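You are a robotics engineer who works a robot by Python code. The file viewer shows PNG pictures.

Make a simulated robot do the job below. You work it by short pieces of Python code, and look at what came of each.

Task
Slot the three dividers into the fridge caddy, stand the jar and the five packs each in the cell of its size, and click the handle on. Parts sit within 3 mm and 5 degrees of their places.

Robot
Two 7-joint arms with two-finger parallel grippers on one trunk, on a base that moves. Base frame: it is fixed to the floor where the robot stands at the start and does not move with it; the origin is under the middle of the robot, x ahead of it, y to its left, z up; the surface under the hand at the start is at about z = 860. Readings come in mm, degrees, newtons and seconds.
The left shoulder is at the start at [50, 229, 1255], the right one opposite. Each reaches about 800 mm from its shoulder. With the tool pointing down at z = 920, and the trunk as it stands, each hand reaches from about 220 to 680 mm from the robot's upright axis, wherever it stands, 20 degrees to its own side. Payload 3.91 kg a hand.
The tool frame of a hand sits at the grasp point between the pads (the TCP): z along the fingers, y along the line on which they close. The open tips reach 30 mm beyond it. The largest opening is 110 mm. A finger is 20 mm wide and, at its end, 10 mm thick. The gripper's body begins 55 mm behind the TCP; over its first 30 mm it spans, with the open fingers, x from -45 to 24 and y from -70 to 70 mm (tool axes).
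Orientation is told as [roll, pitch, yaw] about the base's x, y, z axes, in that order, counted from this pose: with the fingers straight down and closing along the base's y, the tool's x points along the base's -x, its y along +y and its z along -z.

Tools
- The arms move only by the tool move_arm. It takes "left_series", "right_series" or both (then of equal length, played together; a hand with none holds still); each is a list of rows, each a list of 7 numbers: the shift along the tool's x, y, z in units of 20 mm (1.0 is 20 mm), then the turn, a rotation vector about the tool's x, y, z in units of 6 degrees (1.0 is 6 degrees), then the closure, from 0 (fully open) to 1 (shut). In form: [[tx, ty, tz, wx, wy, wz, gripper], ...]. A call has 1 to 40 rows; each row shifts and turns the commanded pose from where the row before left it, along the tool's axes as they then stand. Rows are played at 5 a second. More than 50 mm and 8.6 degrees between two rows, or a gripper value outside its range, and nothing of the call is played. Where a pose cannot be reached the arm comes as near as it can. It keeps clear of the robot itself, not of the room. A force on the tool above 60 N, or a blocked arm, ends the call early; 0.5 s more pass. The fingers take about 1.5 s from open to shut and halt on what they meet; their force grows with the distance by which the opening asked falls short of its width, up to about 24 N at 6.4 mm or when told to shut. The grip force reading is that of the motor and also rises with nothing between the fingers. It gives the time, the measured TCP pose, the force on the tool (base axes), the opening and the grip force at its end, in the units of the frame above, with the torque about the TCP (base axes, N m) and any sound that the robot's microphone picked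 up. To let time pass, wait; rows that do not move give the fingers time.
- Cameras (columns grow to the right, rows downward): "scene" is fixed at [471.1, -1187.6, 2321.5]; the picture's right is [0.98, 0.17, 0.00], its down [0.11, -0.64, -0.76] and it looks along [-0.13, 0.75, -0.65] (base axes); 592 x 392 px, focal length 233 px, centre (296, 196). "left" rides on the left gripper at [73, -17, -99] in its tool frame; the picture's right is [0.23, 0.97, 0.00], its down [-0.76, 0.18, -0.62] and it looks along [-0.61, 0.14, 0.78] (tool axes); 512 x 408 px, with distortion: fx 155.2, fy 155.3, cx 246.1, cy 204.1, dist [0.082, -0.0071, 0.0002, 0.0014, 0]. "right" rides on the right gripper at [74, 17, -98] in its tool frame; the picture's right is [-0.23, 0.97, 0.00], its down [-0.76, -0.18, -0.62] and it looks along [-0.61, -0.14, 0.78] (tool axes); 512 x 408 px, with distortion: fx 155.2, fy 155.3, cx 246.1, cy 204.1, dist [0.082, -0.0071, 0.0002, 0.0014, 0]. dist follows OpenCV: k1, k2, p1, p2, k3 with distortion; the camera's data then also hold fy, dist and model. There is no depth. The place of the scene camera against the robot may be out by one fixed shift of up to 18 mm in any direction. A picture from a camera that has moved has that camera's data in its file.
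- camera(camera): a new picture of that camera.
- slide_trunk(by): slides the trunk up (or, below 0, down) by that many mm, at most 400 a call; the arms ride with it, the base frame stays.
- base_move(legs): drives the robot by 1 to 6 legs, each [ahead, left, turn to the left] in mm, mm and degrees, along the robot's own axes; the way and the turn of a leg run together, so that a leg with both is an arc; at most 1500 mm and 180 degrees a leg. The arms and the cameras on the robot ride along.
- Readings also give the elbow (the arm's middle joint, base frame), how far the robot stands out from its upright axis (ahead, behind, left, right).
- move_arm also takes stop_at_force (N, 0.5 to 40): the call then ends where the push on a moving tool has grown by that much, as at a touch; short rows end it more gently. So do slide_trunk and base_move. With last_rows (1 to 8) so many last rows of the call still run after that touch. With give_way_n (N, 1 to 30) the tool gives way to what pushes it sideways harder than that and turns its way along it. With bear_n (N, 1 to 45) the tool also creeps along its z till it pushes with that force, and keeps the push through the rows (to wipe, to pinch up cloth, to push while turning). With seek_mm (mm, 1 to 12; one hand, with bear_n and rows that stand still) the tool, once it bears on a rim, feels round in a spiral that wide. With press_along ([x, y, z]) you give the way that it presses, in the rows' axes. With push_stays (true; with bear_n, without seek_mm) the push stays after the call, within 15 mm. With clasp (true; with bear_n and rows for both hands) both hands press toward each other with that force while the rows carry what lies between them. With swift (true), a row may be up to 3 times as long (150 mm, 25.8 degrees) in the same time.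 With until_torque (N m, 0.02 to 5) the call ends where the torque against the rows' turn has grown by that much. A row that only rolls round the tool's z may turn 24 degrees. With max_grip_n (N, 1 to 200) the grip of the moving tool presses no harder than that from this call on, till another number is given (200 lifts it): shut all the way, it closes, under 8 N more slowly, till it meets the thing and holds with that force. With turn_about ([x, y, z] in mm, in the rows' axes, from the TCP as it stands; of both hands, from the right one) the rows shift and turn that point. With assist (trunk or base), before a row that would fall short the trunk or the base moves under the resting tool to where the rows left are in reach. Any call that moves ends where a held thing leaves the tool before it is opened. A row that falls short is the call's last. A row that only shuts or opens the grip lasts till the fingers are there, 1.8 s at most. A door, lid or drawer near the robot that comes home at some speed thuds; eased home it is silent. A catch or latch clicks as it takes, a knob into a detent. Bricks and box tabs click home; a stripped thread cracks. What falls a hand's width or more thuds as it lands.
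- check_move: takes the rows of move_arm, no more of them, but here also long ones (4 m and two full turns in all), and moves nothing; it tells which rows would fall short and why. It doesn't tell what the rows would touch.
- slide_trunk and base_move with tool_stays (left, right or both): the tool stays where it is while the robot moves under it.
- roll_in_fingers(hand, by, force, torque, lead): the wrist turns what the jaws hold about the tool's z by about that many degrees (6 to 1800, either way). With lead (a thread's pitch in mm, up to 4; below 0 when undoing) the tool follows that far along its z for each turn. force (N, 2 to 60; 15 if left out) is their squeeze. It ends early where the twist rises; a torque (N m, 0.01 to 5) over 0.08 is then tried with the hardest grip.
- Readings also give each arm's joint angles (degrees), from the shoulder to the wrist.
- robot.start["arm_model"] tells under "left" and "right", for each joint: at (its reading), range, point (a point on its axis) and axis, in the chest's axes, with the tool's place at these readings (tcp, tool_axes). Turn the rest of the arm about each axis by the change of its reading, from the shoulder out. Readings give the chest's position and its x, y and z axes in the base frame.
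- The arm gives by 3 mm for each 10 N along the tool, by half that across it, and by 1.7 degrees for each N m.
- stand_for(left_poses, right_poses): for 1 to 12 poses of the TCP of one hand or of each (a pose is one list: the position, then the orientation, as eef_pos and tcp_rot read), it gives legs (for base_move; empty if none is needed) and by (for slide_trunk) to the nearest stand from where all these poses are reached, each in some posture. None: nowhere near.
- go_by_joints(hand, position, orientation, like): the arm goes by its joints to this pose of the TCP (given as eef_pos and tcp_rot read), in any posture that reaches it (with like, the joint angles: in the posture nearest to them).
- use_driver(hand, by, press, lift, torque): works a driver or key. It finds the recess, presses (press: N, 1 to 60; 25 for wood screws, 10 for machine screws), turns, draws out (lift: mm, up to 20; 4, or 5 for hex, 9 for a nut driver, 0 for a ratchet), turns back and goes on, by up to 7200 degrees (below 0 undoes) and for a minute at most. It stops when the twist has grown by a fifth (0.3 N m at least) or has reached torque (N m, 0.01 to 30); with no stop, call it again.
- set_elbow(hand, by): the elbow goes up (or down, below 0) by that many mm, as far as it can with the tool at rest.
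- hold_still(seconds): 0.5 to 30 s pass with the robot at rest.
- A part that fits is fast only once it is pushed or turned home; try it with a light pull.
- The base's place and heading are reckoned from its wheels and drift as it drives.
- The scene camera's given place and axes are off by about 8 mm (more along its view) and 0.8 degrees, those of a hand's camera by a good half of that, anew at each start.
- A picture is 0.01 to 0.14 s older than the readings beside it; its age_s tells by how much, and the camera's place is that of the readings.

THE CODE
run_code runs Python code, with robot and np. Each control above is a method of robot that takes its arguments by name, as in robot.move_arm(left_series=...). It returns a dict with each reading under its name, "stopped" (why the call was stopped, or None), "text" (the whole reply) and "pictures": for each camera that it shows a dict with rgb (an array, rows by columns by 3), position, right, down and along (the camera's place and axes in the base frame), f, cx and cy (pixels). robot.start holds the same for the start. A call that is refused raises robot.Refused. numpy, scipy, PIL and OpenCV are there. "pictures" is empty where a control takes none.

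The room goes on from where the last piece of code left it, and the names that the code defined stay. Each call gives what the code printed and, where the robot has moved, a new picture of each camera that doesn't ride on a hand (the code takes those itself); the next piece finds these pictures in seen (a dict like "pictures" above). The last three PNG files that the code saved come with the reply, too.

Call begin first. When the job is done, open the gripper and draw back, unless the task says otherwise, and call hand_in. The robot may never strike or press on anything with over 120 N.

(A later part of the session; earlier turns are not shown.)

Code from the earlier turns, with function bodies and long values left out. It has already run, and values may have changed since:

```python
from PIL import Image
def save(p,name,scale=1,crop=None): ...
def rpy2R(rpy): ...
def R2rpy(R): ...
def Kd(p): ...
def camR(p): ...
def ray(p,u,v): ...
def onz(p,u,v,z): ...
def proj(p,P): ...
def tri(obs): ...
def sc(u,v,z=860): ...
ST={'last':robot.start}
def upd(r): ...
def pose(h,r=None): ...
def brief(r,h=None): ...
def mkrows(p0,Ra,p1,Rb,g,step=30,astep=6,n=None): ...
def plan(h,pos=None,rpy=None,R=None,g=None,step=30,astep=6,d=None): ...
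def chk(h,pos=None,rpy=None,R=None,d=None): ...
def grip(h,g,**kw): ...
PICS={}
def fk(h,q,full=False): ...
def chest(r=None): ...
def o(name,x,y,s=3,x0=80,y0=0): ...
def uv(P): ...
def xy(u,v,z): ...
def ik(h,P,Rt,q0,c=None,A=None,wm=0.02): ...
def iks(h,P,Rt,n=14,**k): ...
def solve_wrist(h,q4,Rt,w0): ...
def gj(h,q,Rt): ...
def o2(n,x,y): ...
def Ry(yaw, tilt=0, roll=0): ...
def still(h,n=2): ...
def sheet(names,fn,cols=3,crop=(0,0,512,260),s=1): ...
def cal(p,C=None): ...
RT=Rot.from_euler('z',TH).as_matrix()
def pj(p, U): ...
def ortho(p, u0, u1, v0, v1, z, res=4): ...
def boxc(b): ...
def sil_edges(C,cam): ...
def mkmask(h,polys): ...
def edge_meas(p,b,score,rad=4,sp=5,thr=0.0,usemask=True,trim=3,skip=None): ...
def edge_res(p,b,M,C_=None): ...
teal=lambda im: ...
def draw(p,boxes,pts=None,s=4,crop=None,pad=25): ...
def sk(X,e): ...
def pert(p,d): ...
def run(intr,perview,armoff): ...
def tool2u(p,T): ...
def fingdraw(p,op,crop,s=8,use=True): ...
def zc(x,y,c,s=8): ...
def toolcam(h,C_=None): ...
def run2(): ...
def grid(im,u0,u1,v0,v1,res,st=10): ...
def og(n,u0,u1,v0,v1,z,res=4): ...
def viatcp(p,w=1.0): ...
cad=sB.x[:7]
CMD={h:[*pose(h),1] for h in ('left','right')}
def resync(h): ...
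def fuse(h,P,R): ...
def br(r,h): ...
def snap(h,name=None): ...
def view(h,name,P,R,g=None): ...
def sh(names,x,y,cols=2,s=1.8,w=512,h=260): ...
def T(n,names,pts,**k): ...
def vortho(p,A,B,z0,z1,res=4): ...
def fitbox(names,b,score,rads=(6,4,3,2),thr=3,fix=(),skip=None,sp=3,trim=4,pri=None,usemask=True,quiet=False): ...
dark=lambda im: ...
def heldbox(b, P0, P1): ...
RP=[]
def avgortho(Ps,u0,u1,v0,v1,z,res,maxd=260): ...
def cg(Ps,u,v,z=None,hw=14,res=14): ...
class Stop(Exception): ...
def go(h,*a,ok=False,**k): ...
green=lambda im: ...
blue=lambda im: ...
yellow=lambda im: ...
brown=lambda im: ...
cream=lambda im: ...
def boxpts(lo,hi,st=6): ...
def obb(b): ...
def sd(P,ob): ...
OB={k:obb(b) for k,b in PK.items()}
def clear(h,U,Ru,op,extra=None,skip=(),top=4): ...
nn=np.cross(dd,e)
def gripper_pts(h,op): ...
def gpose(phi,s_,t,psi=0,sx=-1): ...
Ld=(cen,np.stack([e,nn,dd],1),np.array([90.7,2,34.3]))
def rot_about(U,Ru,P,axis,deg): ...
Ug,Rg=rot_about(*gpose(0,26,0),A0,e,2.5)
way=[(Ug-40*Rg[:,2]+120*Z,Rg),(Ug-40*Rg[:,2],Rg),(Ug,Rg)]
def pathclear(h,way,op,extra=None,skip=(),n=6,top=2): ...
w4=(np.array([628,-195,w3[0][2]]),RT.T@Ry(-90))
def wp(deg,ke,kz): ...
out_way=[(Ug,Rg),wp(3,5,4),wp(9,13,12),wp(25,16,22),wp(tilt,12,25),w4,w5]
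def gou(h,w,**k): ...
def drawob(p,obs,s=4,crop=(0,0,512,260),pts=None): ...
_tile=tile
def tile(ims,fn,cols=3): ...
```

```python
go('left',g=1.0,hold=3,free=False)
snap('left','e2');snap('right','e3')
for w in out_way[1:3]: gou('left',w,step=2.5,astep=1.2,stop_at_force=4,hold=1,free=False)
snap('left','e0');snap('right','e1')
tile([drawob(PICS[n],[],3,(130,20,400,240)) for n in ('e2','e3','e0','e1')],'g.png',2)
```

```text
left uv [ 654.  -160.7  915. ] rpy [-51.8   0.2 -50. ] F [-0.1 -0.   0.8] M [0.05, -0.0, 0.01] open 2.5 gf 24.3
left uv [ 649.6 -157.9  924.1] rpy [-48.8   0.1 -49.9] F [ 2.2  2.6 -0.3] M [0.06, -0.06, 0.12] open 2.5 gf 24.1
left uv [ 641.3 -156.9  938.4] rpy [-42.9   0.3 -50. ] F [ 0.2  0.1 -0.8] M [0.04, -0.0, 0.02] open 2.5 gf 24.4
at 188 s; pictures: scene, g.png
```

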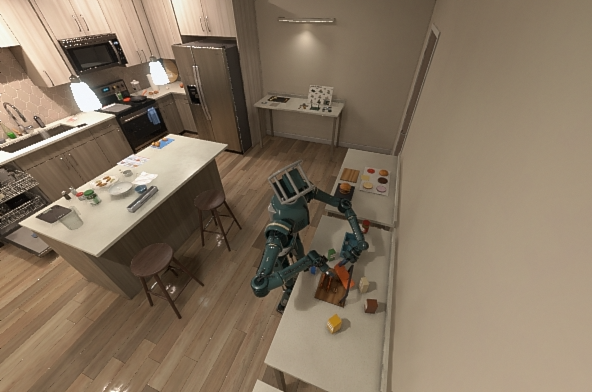

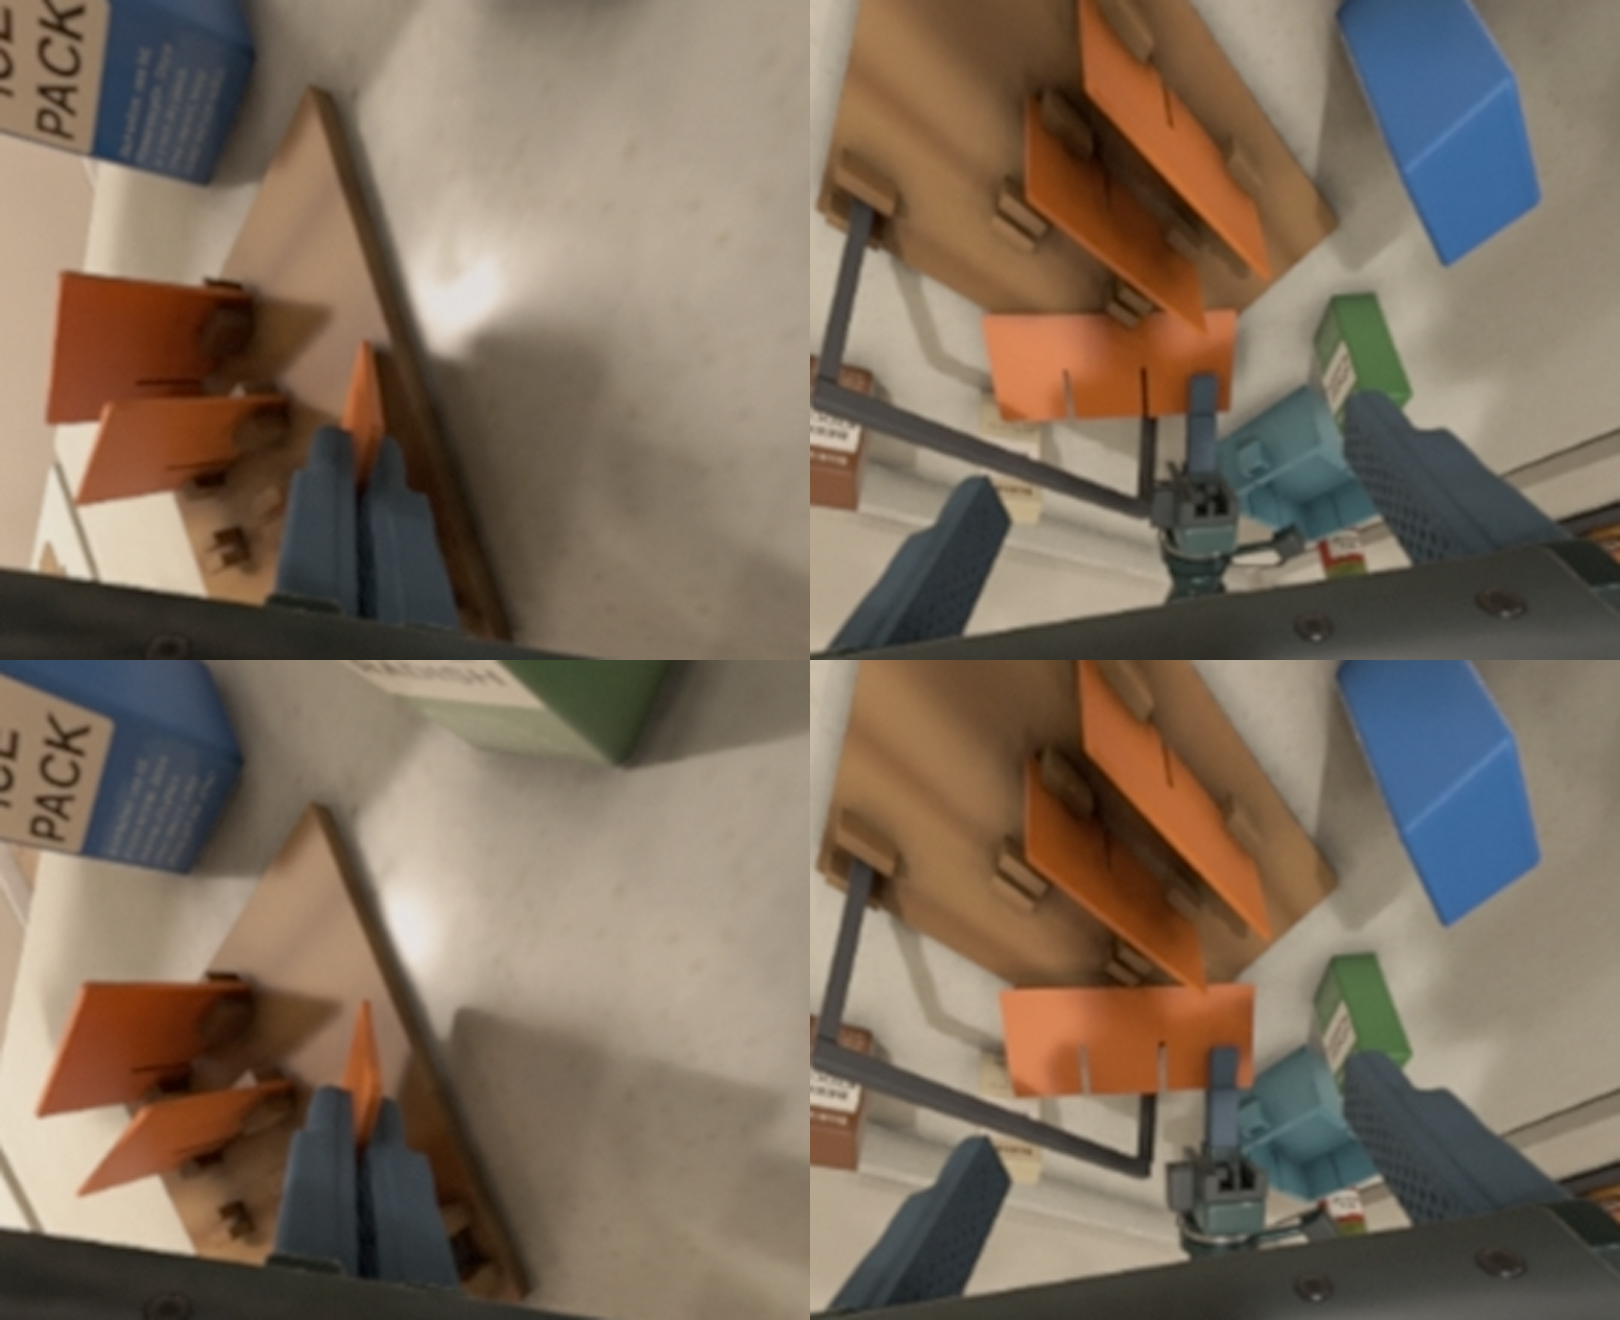

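```python
go('right',xy(540,-440,1120),R=Ry(60,-25),q=True,hold=1)
for w in out_way[3:6]: gou('left',w,step=4,astep=2.5,stop_at_force=4,hold=1)
gou('left',(np.array([628,-195,1020.]),w4[1]),step=8,hold=2)
snap('left','e0');snap('right','e1')
def heldob(h,c,hw):
    P,R=CMD[h][:2];return (uv(P+R@np.array(c,float)),RT.T@R,np.array(hw,float))
ob=heldob('left',[26-90.7,0,34.3],[90.7,1.5,34.3])
tile([drawob(PICS[n],[ob],4,(130,20,400,240)) for n in ('e0','e1')],'g.png',2)
```

```text
left uv [ 626.6 -163.9  958.9] rpy [-26.9   0.  -50. ] F [-0.6  0.6 -0.2] M [0.01, 0.02, 0.05] open 2.5 gf 23.5
left uv [ 605.3 -187.6  968.6] rpy [  0.    0.4 -50.3] F [-0.6 -0.4 -1.1] M [0.02, 0.01, 0.0] open 2.5 gf 24.0
left uv [ 629.3 -195.   969.9] rpy [ -0.2   0.2 -90.1] F [ 0.2 -0.2  0.2] M [0.01, -0.03, 0.0] open 2.5 gf 24.3
left uv [ 628.8 -195.8 1020.1] rpy [ -0.2   0.2 -90. ] F [ 0.2 -0.6 -1.4] M [0.03, 0.01, 0.07] open 2.5 gf 24.5
at 199 s; pictures: scene, g.png
```

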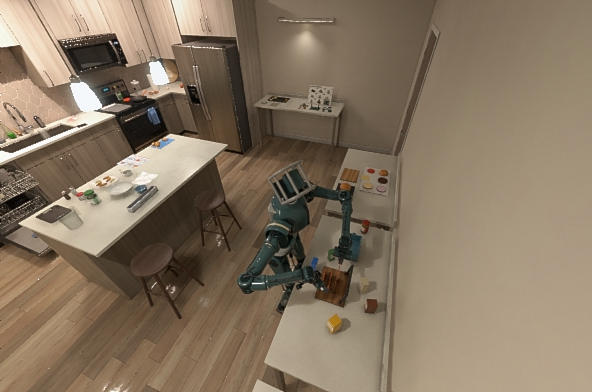

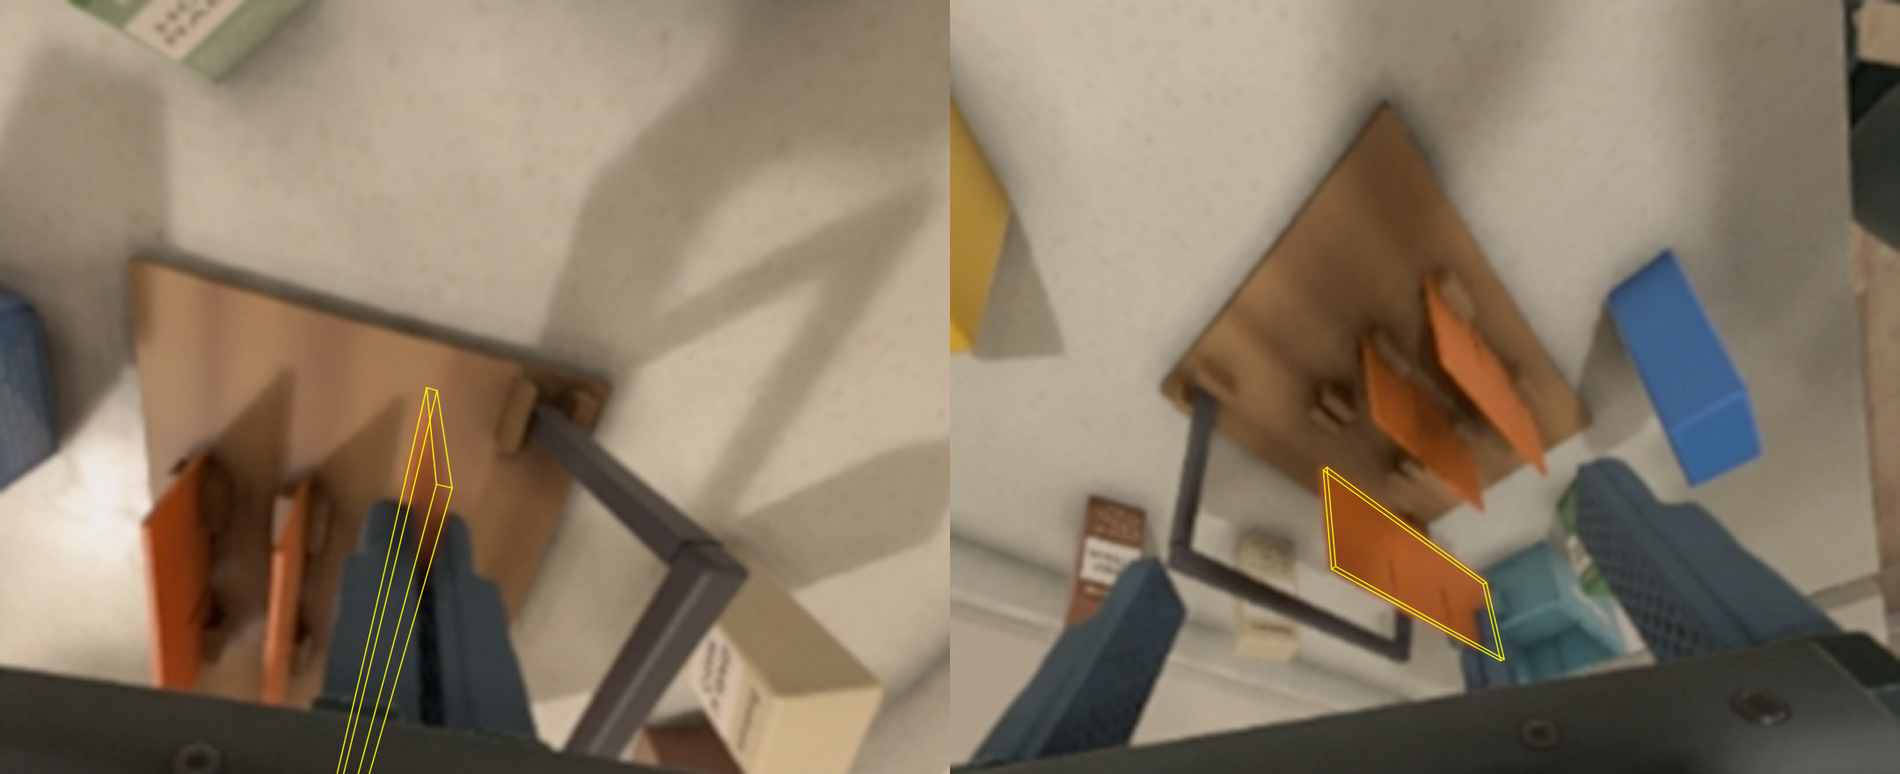

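```python
gou('left',(np.array([635,0,1020.]),w4[1]),step=10,hold=0,q=True)
gou('left',(np.array([681.5,101.5,1020.]),w4[1]),step=10,hold=2)
go('right',xy(560,-250,1100),R=Ry(30,-20),q=True)
Rv=Ry(20,-25)
print(clear('right',np.array([570,-30,1030.]),RT.T@Rv,110,skip=['LD']))
chk('right',xy(560,-40,1040),R=Rv)
view('right','i0',xy(560,-40,1040),Rv)
snap('left','i1')
ob=heldob('left',[26-90.7,0,34.3],[90.7,1.5,34.3])
tile([drawob(PICS[n],[ob,obb(cad)],4,(130,20,400,240)) for n in ('i0','i1')],'g.png',2)
tile([vortho('i0',(680,160),(680,-90),900,1040,5)],'v.png',1)
```

```text
left uv [ 680.4  102.  1019.9] rpy [ -0.2   0.2 -90. ] F [ 0.4 -0.1 -1.1] M [0.03, -0.0, -0.02] open 2.5 gf 24.3
[(42.3, 'f-', 'green'), (72.9, 'f-', 'caddy'), (84.5, 'f+', 'caddy'), (96.7, 'f-', 'sockR')]
every row is in reach
i0 [ 558.7  -42.3 1039.4] [  0.1 -25.   10.2] [89.6, 9.2, -99.6, 120.0, 59.6, -82.9, 94.3]
at 210 s; pictures: scene, g.png, v.png
```

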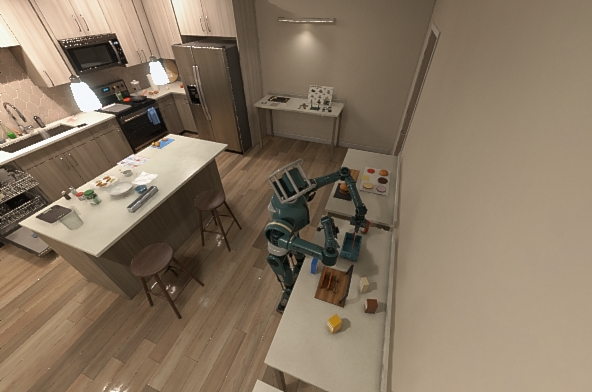

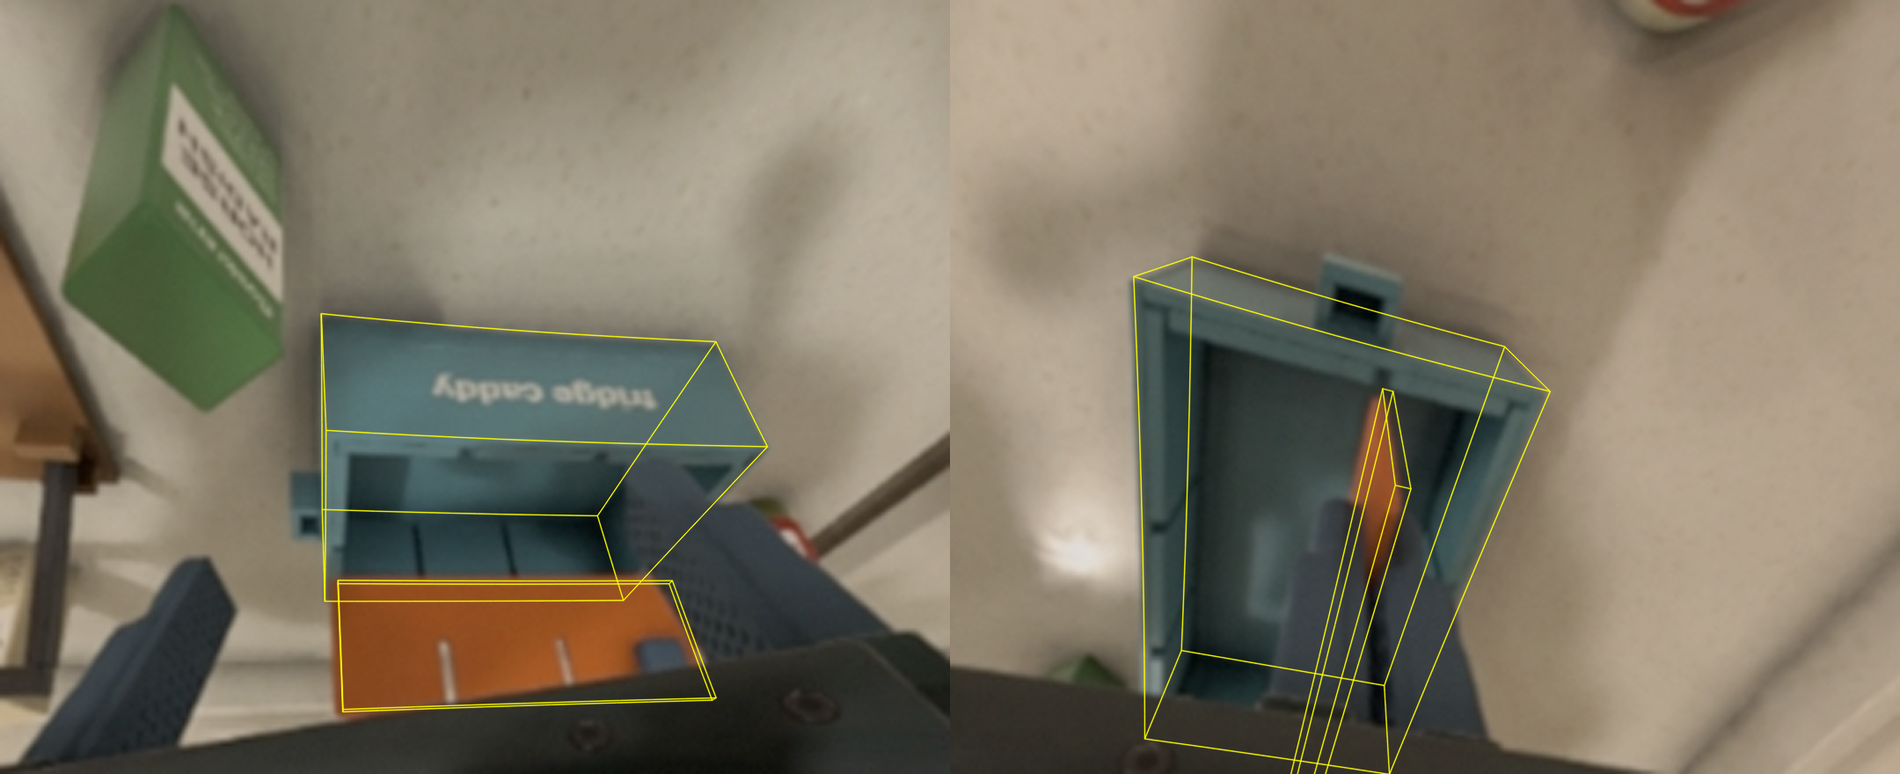

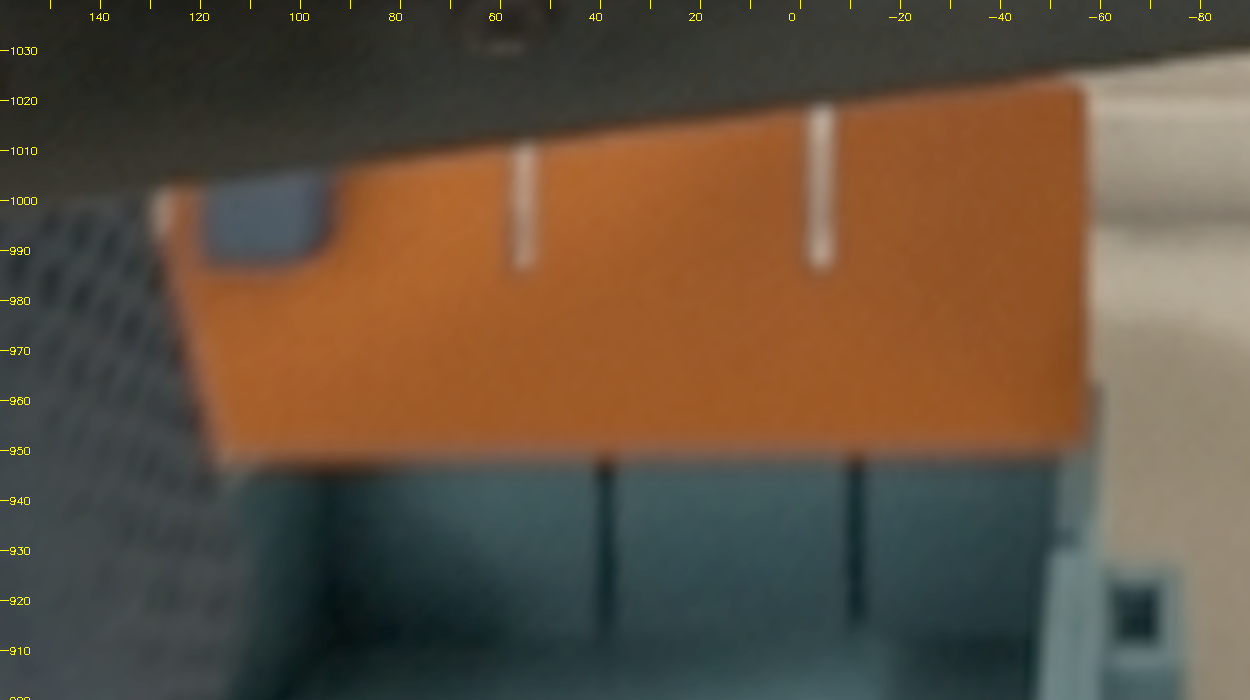

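```python
go('right',xy(600,-90,1080),R=Ry(60,-10),q=True)
go('right',xy(699,-70,1060),R=Ry(90),q=True)
go('left',d=[0,3,-15],step=4,hold=2)
go('right',xy(699,-65,985),q=True,hold=2,step=15)
snap('right','i0');snap('left','i1')
tile([drawob(PICS['i0'],[],8,(185,70,305,200)),drawob(PICS['i1'],[],8,(195,80,315,210))],'g.png',2)
tile([og('i0',655,705,-85,-25,932,12),og('i1',655,705,100,160,932,12)],'o.png',2)
```

```text
left uv [ 680.2  106.  1006.8] rpy [ -0.2   0.2 -90. ] F [ 0.6 -0.4 -0.1] M [0.0, 0.03, 0.02] open 2.5 gf 23.9
at 217 s; pictures: scene, g.png, o.png
```

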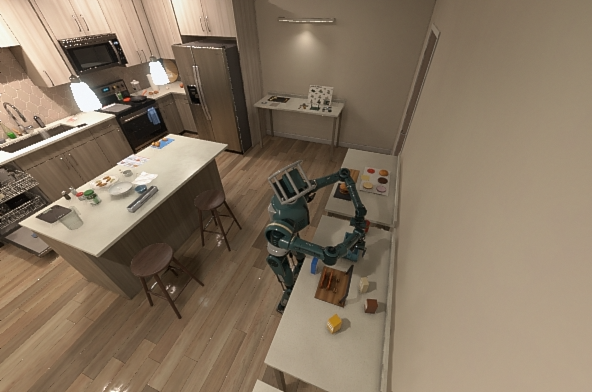

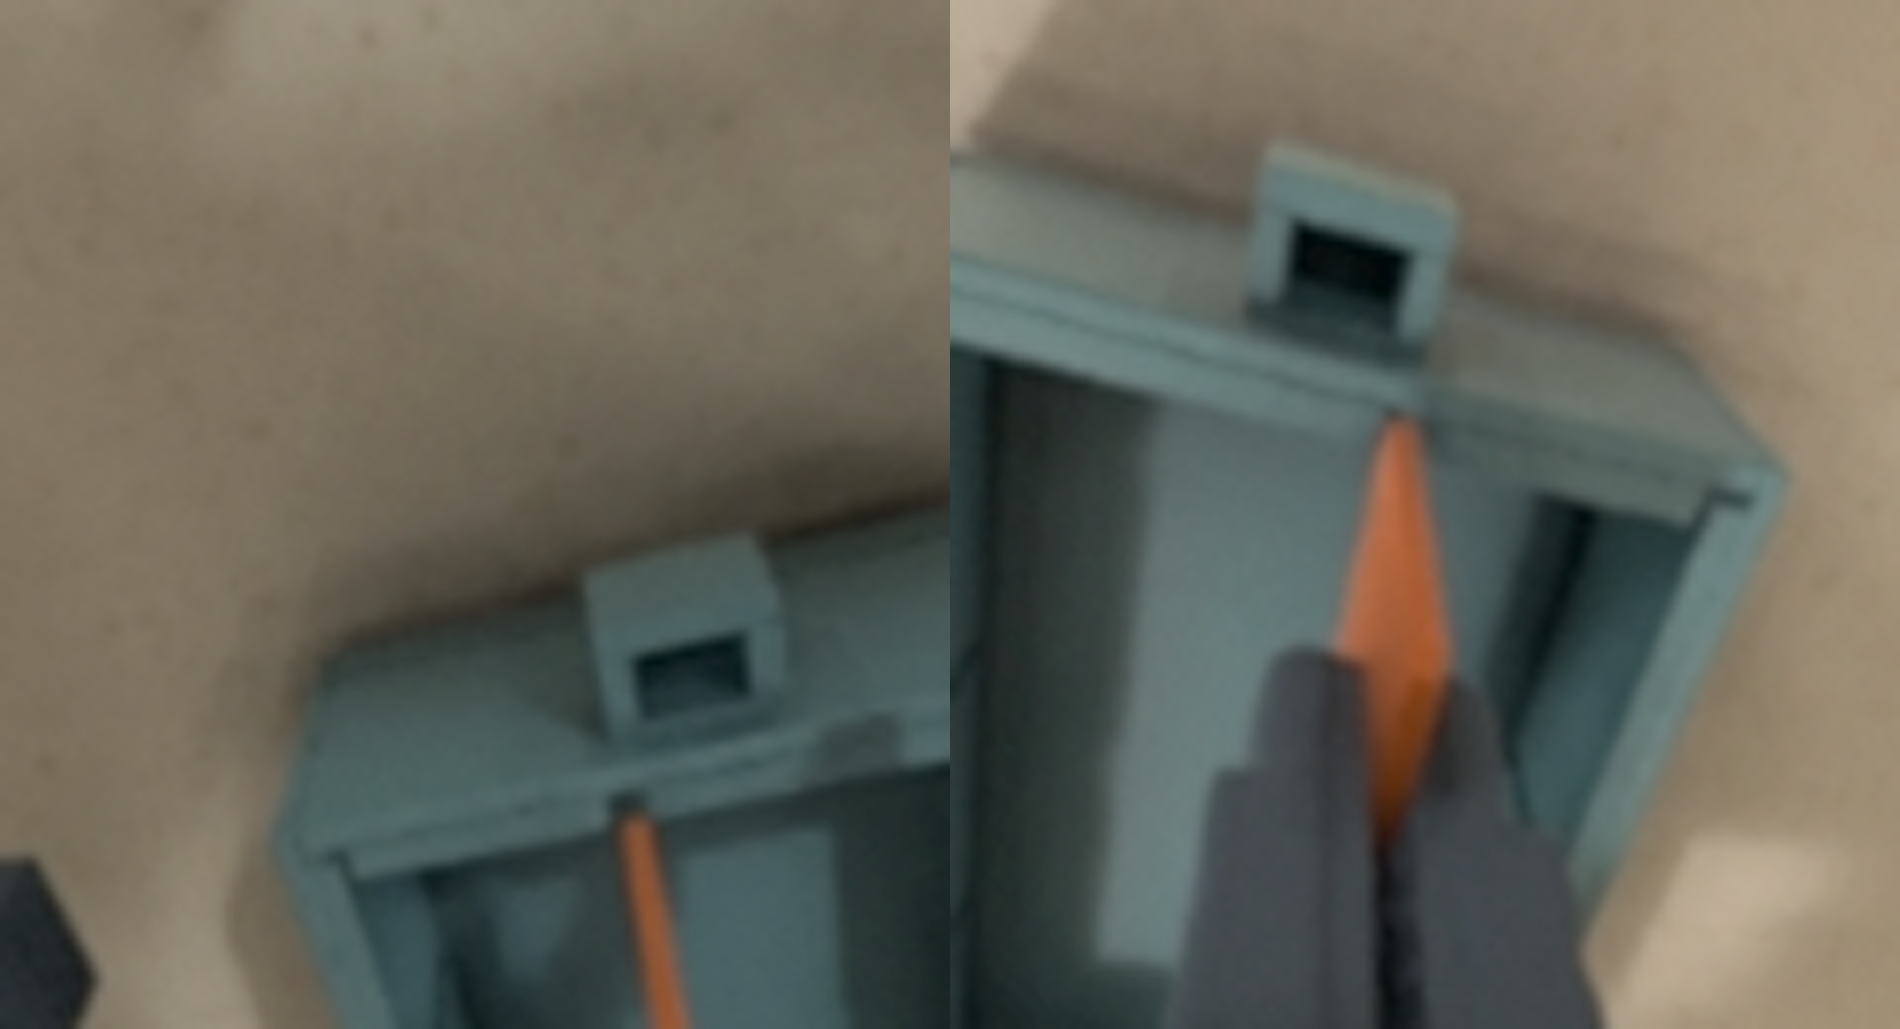

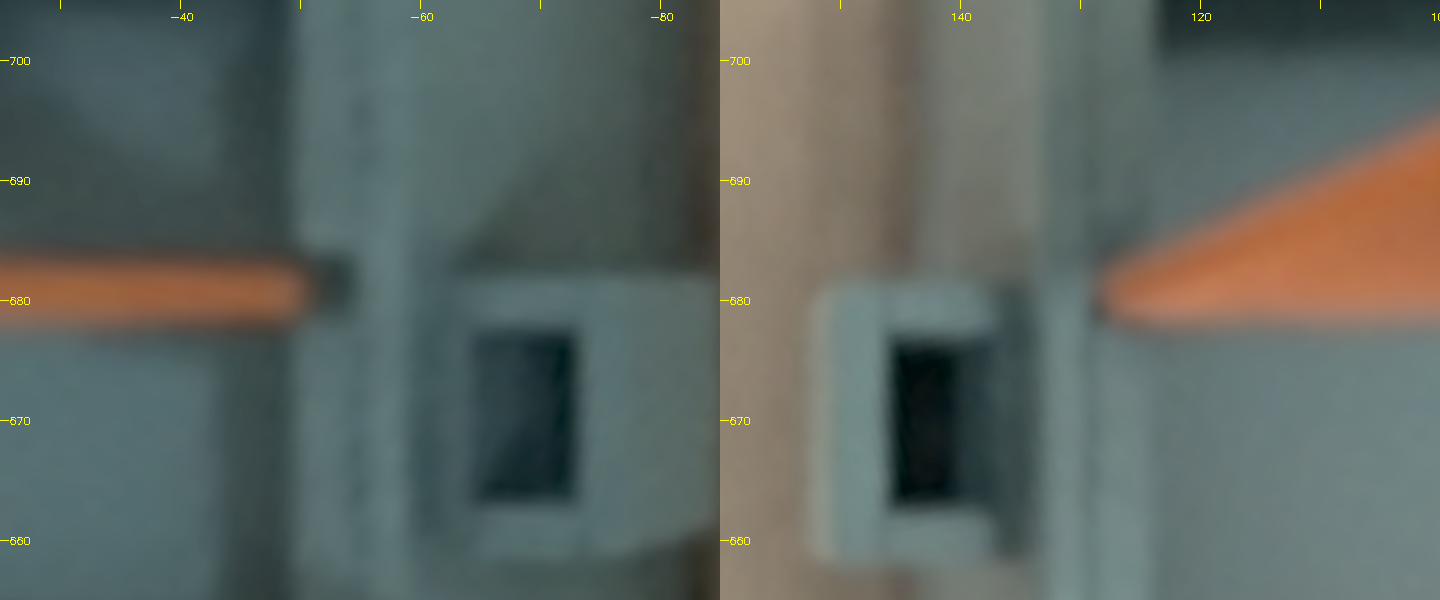

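```python
go('left',d=[0.5,-0.7,0],hold=1,q=True)
r=go('left',d=[0,0,-16],step=1,hold=2,stop_at_force=2.5,ok=True,free=False)
snap('right','i0');snap('left','i1')
tile([drawob(PICS['i0'],[],6,(185,70,305,220)),drawob(PICS['i1'],[],6,(195,60,315,210))],'g.png',2)
```

```text
left uv [682.9 105.4 990.9] rpy [ -0.2   0.2 -89.9] F [ 1.1 -0.  -0.4] M [0.03, -0.0, 0.01] open 2.5 gf 23.5
at 221 s; pictures: scene, g.png
```

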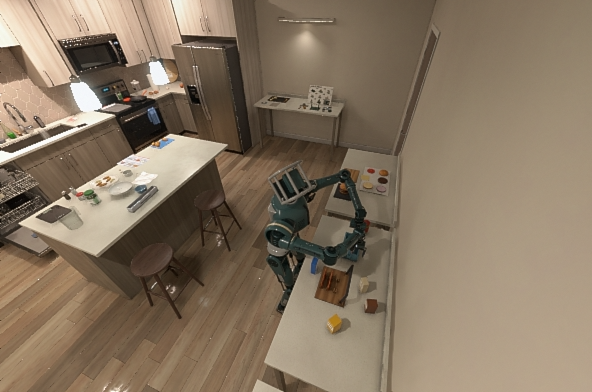

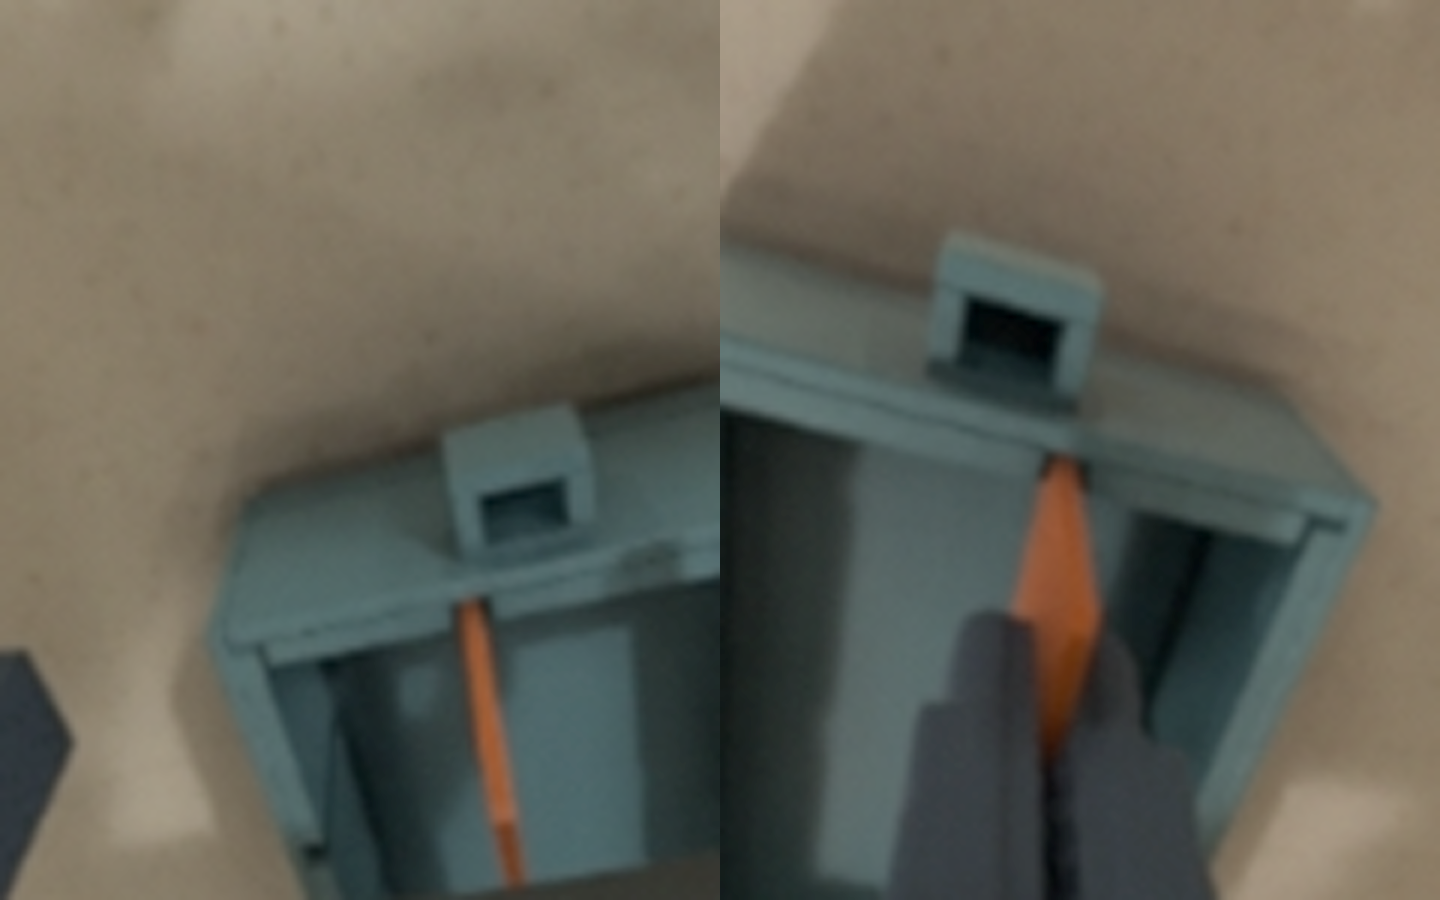

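```python
r=go('left',d=[0,0,-48],step=3,hold=2,stop_at_force=3.5,ok=True,free=False)
if not r['stopped']: r=go('left',d=[0,0,-14],step=1,hold=2,stop_at_force=3.5,ok=True,free=False)
r=upd(robot.hold_still(seconds=.6));br(r,'left')
snap('right','i0');snap('left','i1')
tile([drawob(PICS['i0'],[obb(cad)],5,(165,70,345,230)),drawob(PICS['i1'],[obb(cad)],5,(165,70,345,230))],'g.png',2)
```

```text
left uv [681.6 104.4 947. ] rpy [ -0.2   0.3 -89.9] F [-0.   0.7  0.2] M [0.02, -0.01, 0.04] open 2.5 gf 23.8
  > stopped in row 16 (left hand): the force on the tool changed by as much as was asked; the commanded pose now lies on the row's line, as far along as the tool got
left uv [681.6 104.4 947. ] rpy [ -0.2   0.3 -89.9] F [0.3 0.5 1.6] M [0.04, -0.02, 0.0] open 2.5 gf 23.9
at 225 s; pictures: scene, g.png
```

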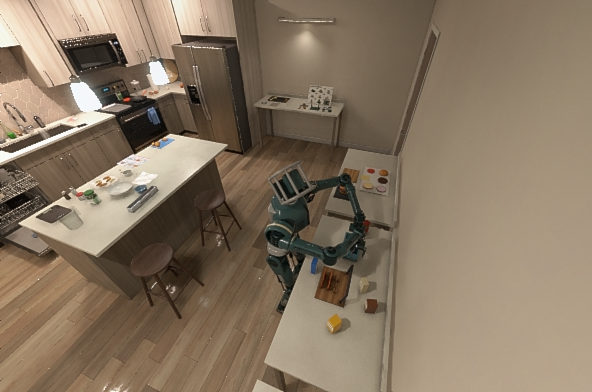

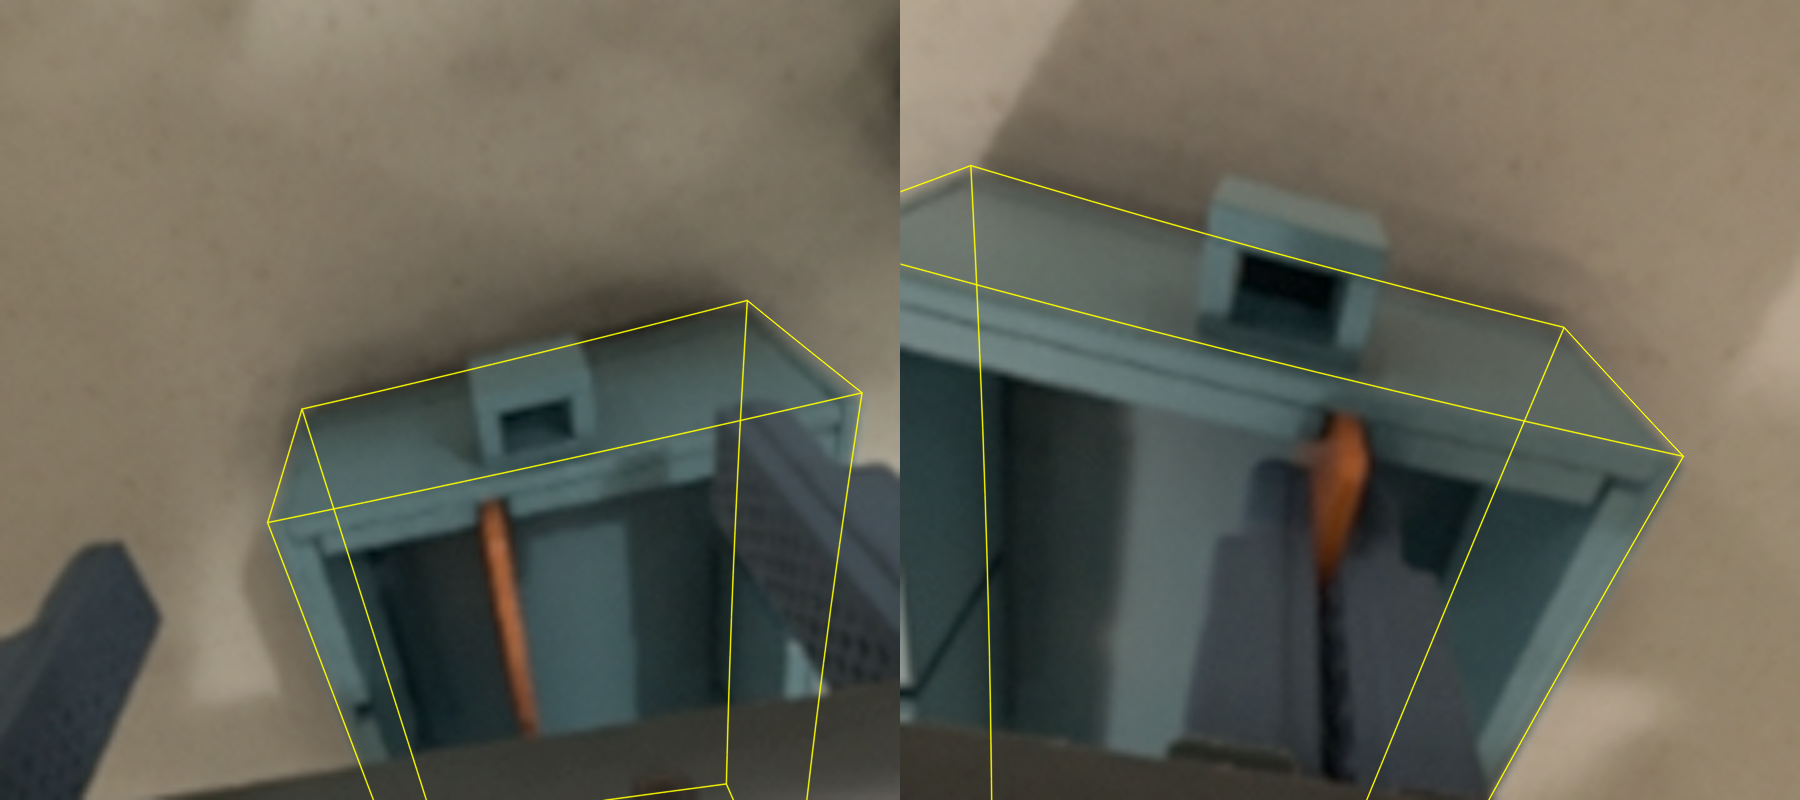

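```python
tile([vortho(RP[i],(723.8,140),(723.8,-70),850,940,4) for i in (0,5,9,14)]+[vortho(RP[7],(600,123.8),(740,123.8),850,940,4),vortho(RP[16],(600,-49.8),(740,-49.8),850,940,4)],'v.png',2)
```

```text
at 225 s; pictures: v.png
```

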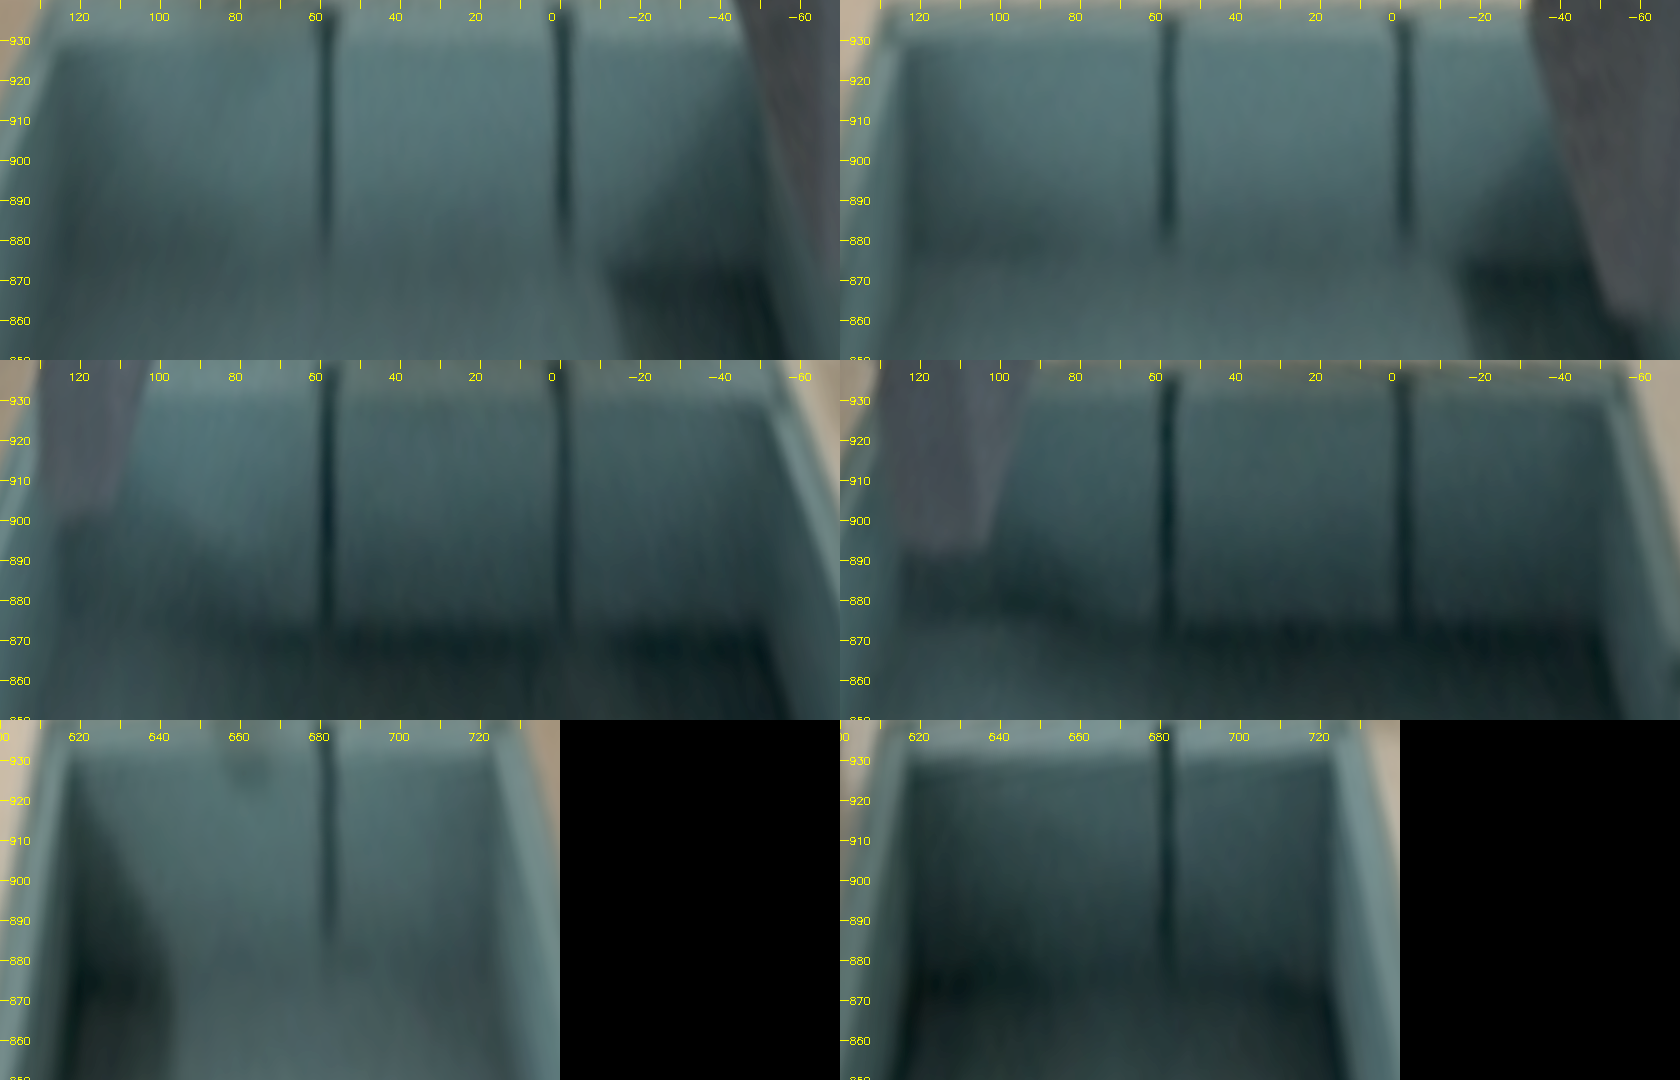

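```python
go('left',g=0.85,hold=3,free=False)
go('left',d=[0,0,50],step=8,stop_at_force=4,q=True)
go('left',d=[0,0,80],step=20,q=True)
go('right',d=[0,-10,90],step=20,q=True)
go('left',xy(620,230,1130),R=Ry(-60),g=0.0,q=True)
view('right','j0',xy(610,0,1070),Ry(0,-15))
view('right','j1',xy(680,20,1060),Ry(0,0))
tile([vortho('j0',(680,150),(680,-80),860,960,4),og('j1',595,745,-90,165,945,3.5)],'v.png',2)
```

```text
left uv [681.6 104.4 947. ] rpy [ -0.2   0.3 -89.9] F [ 1.  -0.5  0.5] M [0.01, 0.04, 0.01] open 16.2 gf 0.0
j0 [ 609.6    0.8 1069. ] [ -0.2 -15.  -10. ] [96.1, -1.2, -96.4, 95.4, 80.5, -84.9, 97.6]
j1 [ 680.    22.3 1059.2] [  0.    0.1 -10.1] [90.4, -8.6, -92.3, 63.0, 91.5, -88.1, 71.6]
at 237 s; pictures: scene, v.png
```

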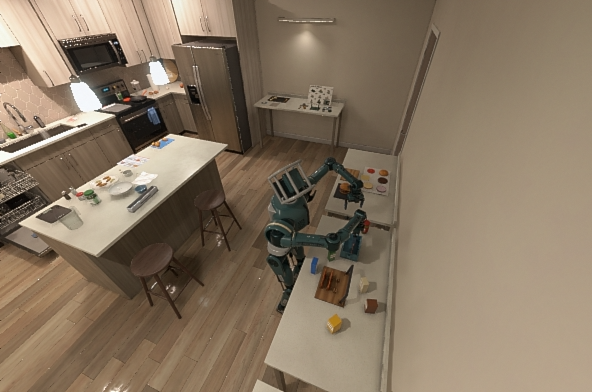

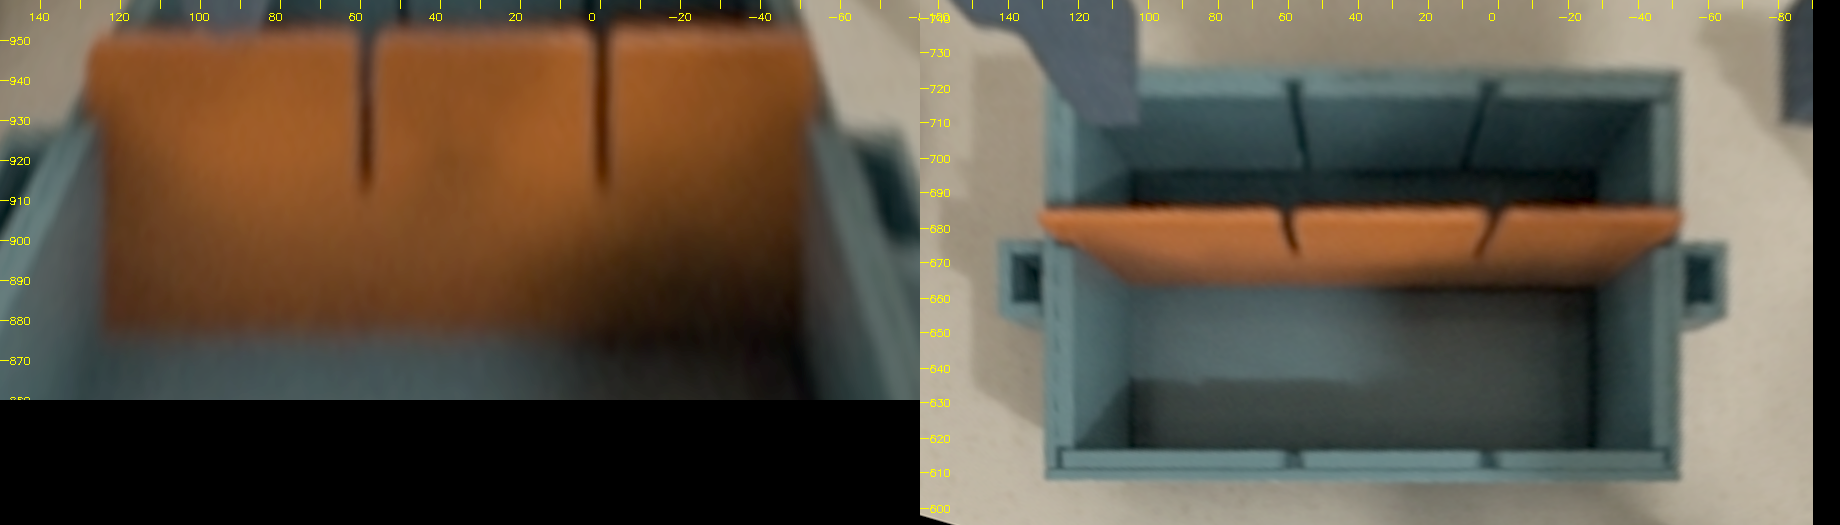

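```python
del OB['LD']
OB['LDin']=obb([681.5,37,0,3.5,182,875,946])
go('right',xy(610,-200,1080),R=Ry(-45),q=True)
go('right',xy(590.3,-279.2,1060),R=Ry(-89.6),g=0.8,q=True,hold=2)
go('right',xy(590.3,-279.2,985),step=20,hold=2)
S2=[590.3,-291.2,0.4,3,114.5,873,943]
snap('right','g0')
tile([draw(PICS['g0'],[S2],s=5,crop=(170,40,330,240))],'g.png',1)
print(ST['last']['right_joint angles'])
```

```text
right uv [ 589.5 -279.9  984.8] rpy [  0.1   0.1 -89.7] F [-0.2  0.1 -0.1] M [0.02, 0.03, -0.03] open 22.6 gf 0.0
[84.4, 50.9, -100.3, 120.2, 79.3, -79.0, 160.2]
at 243 s; pictures: scene, g.png
```

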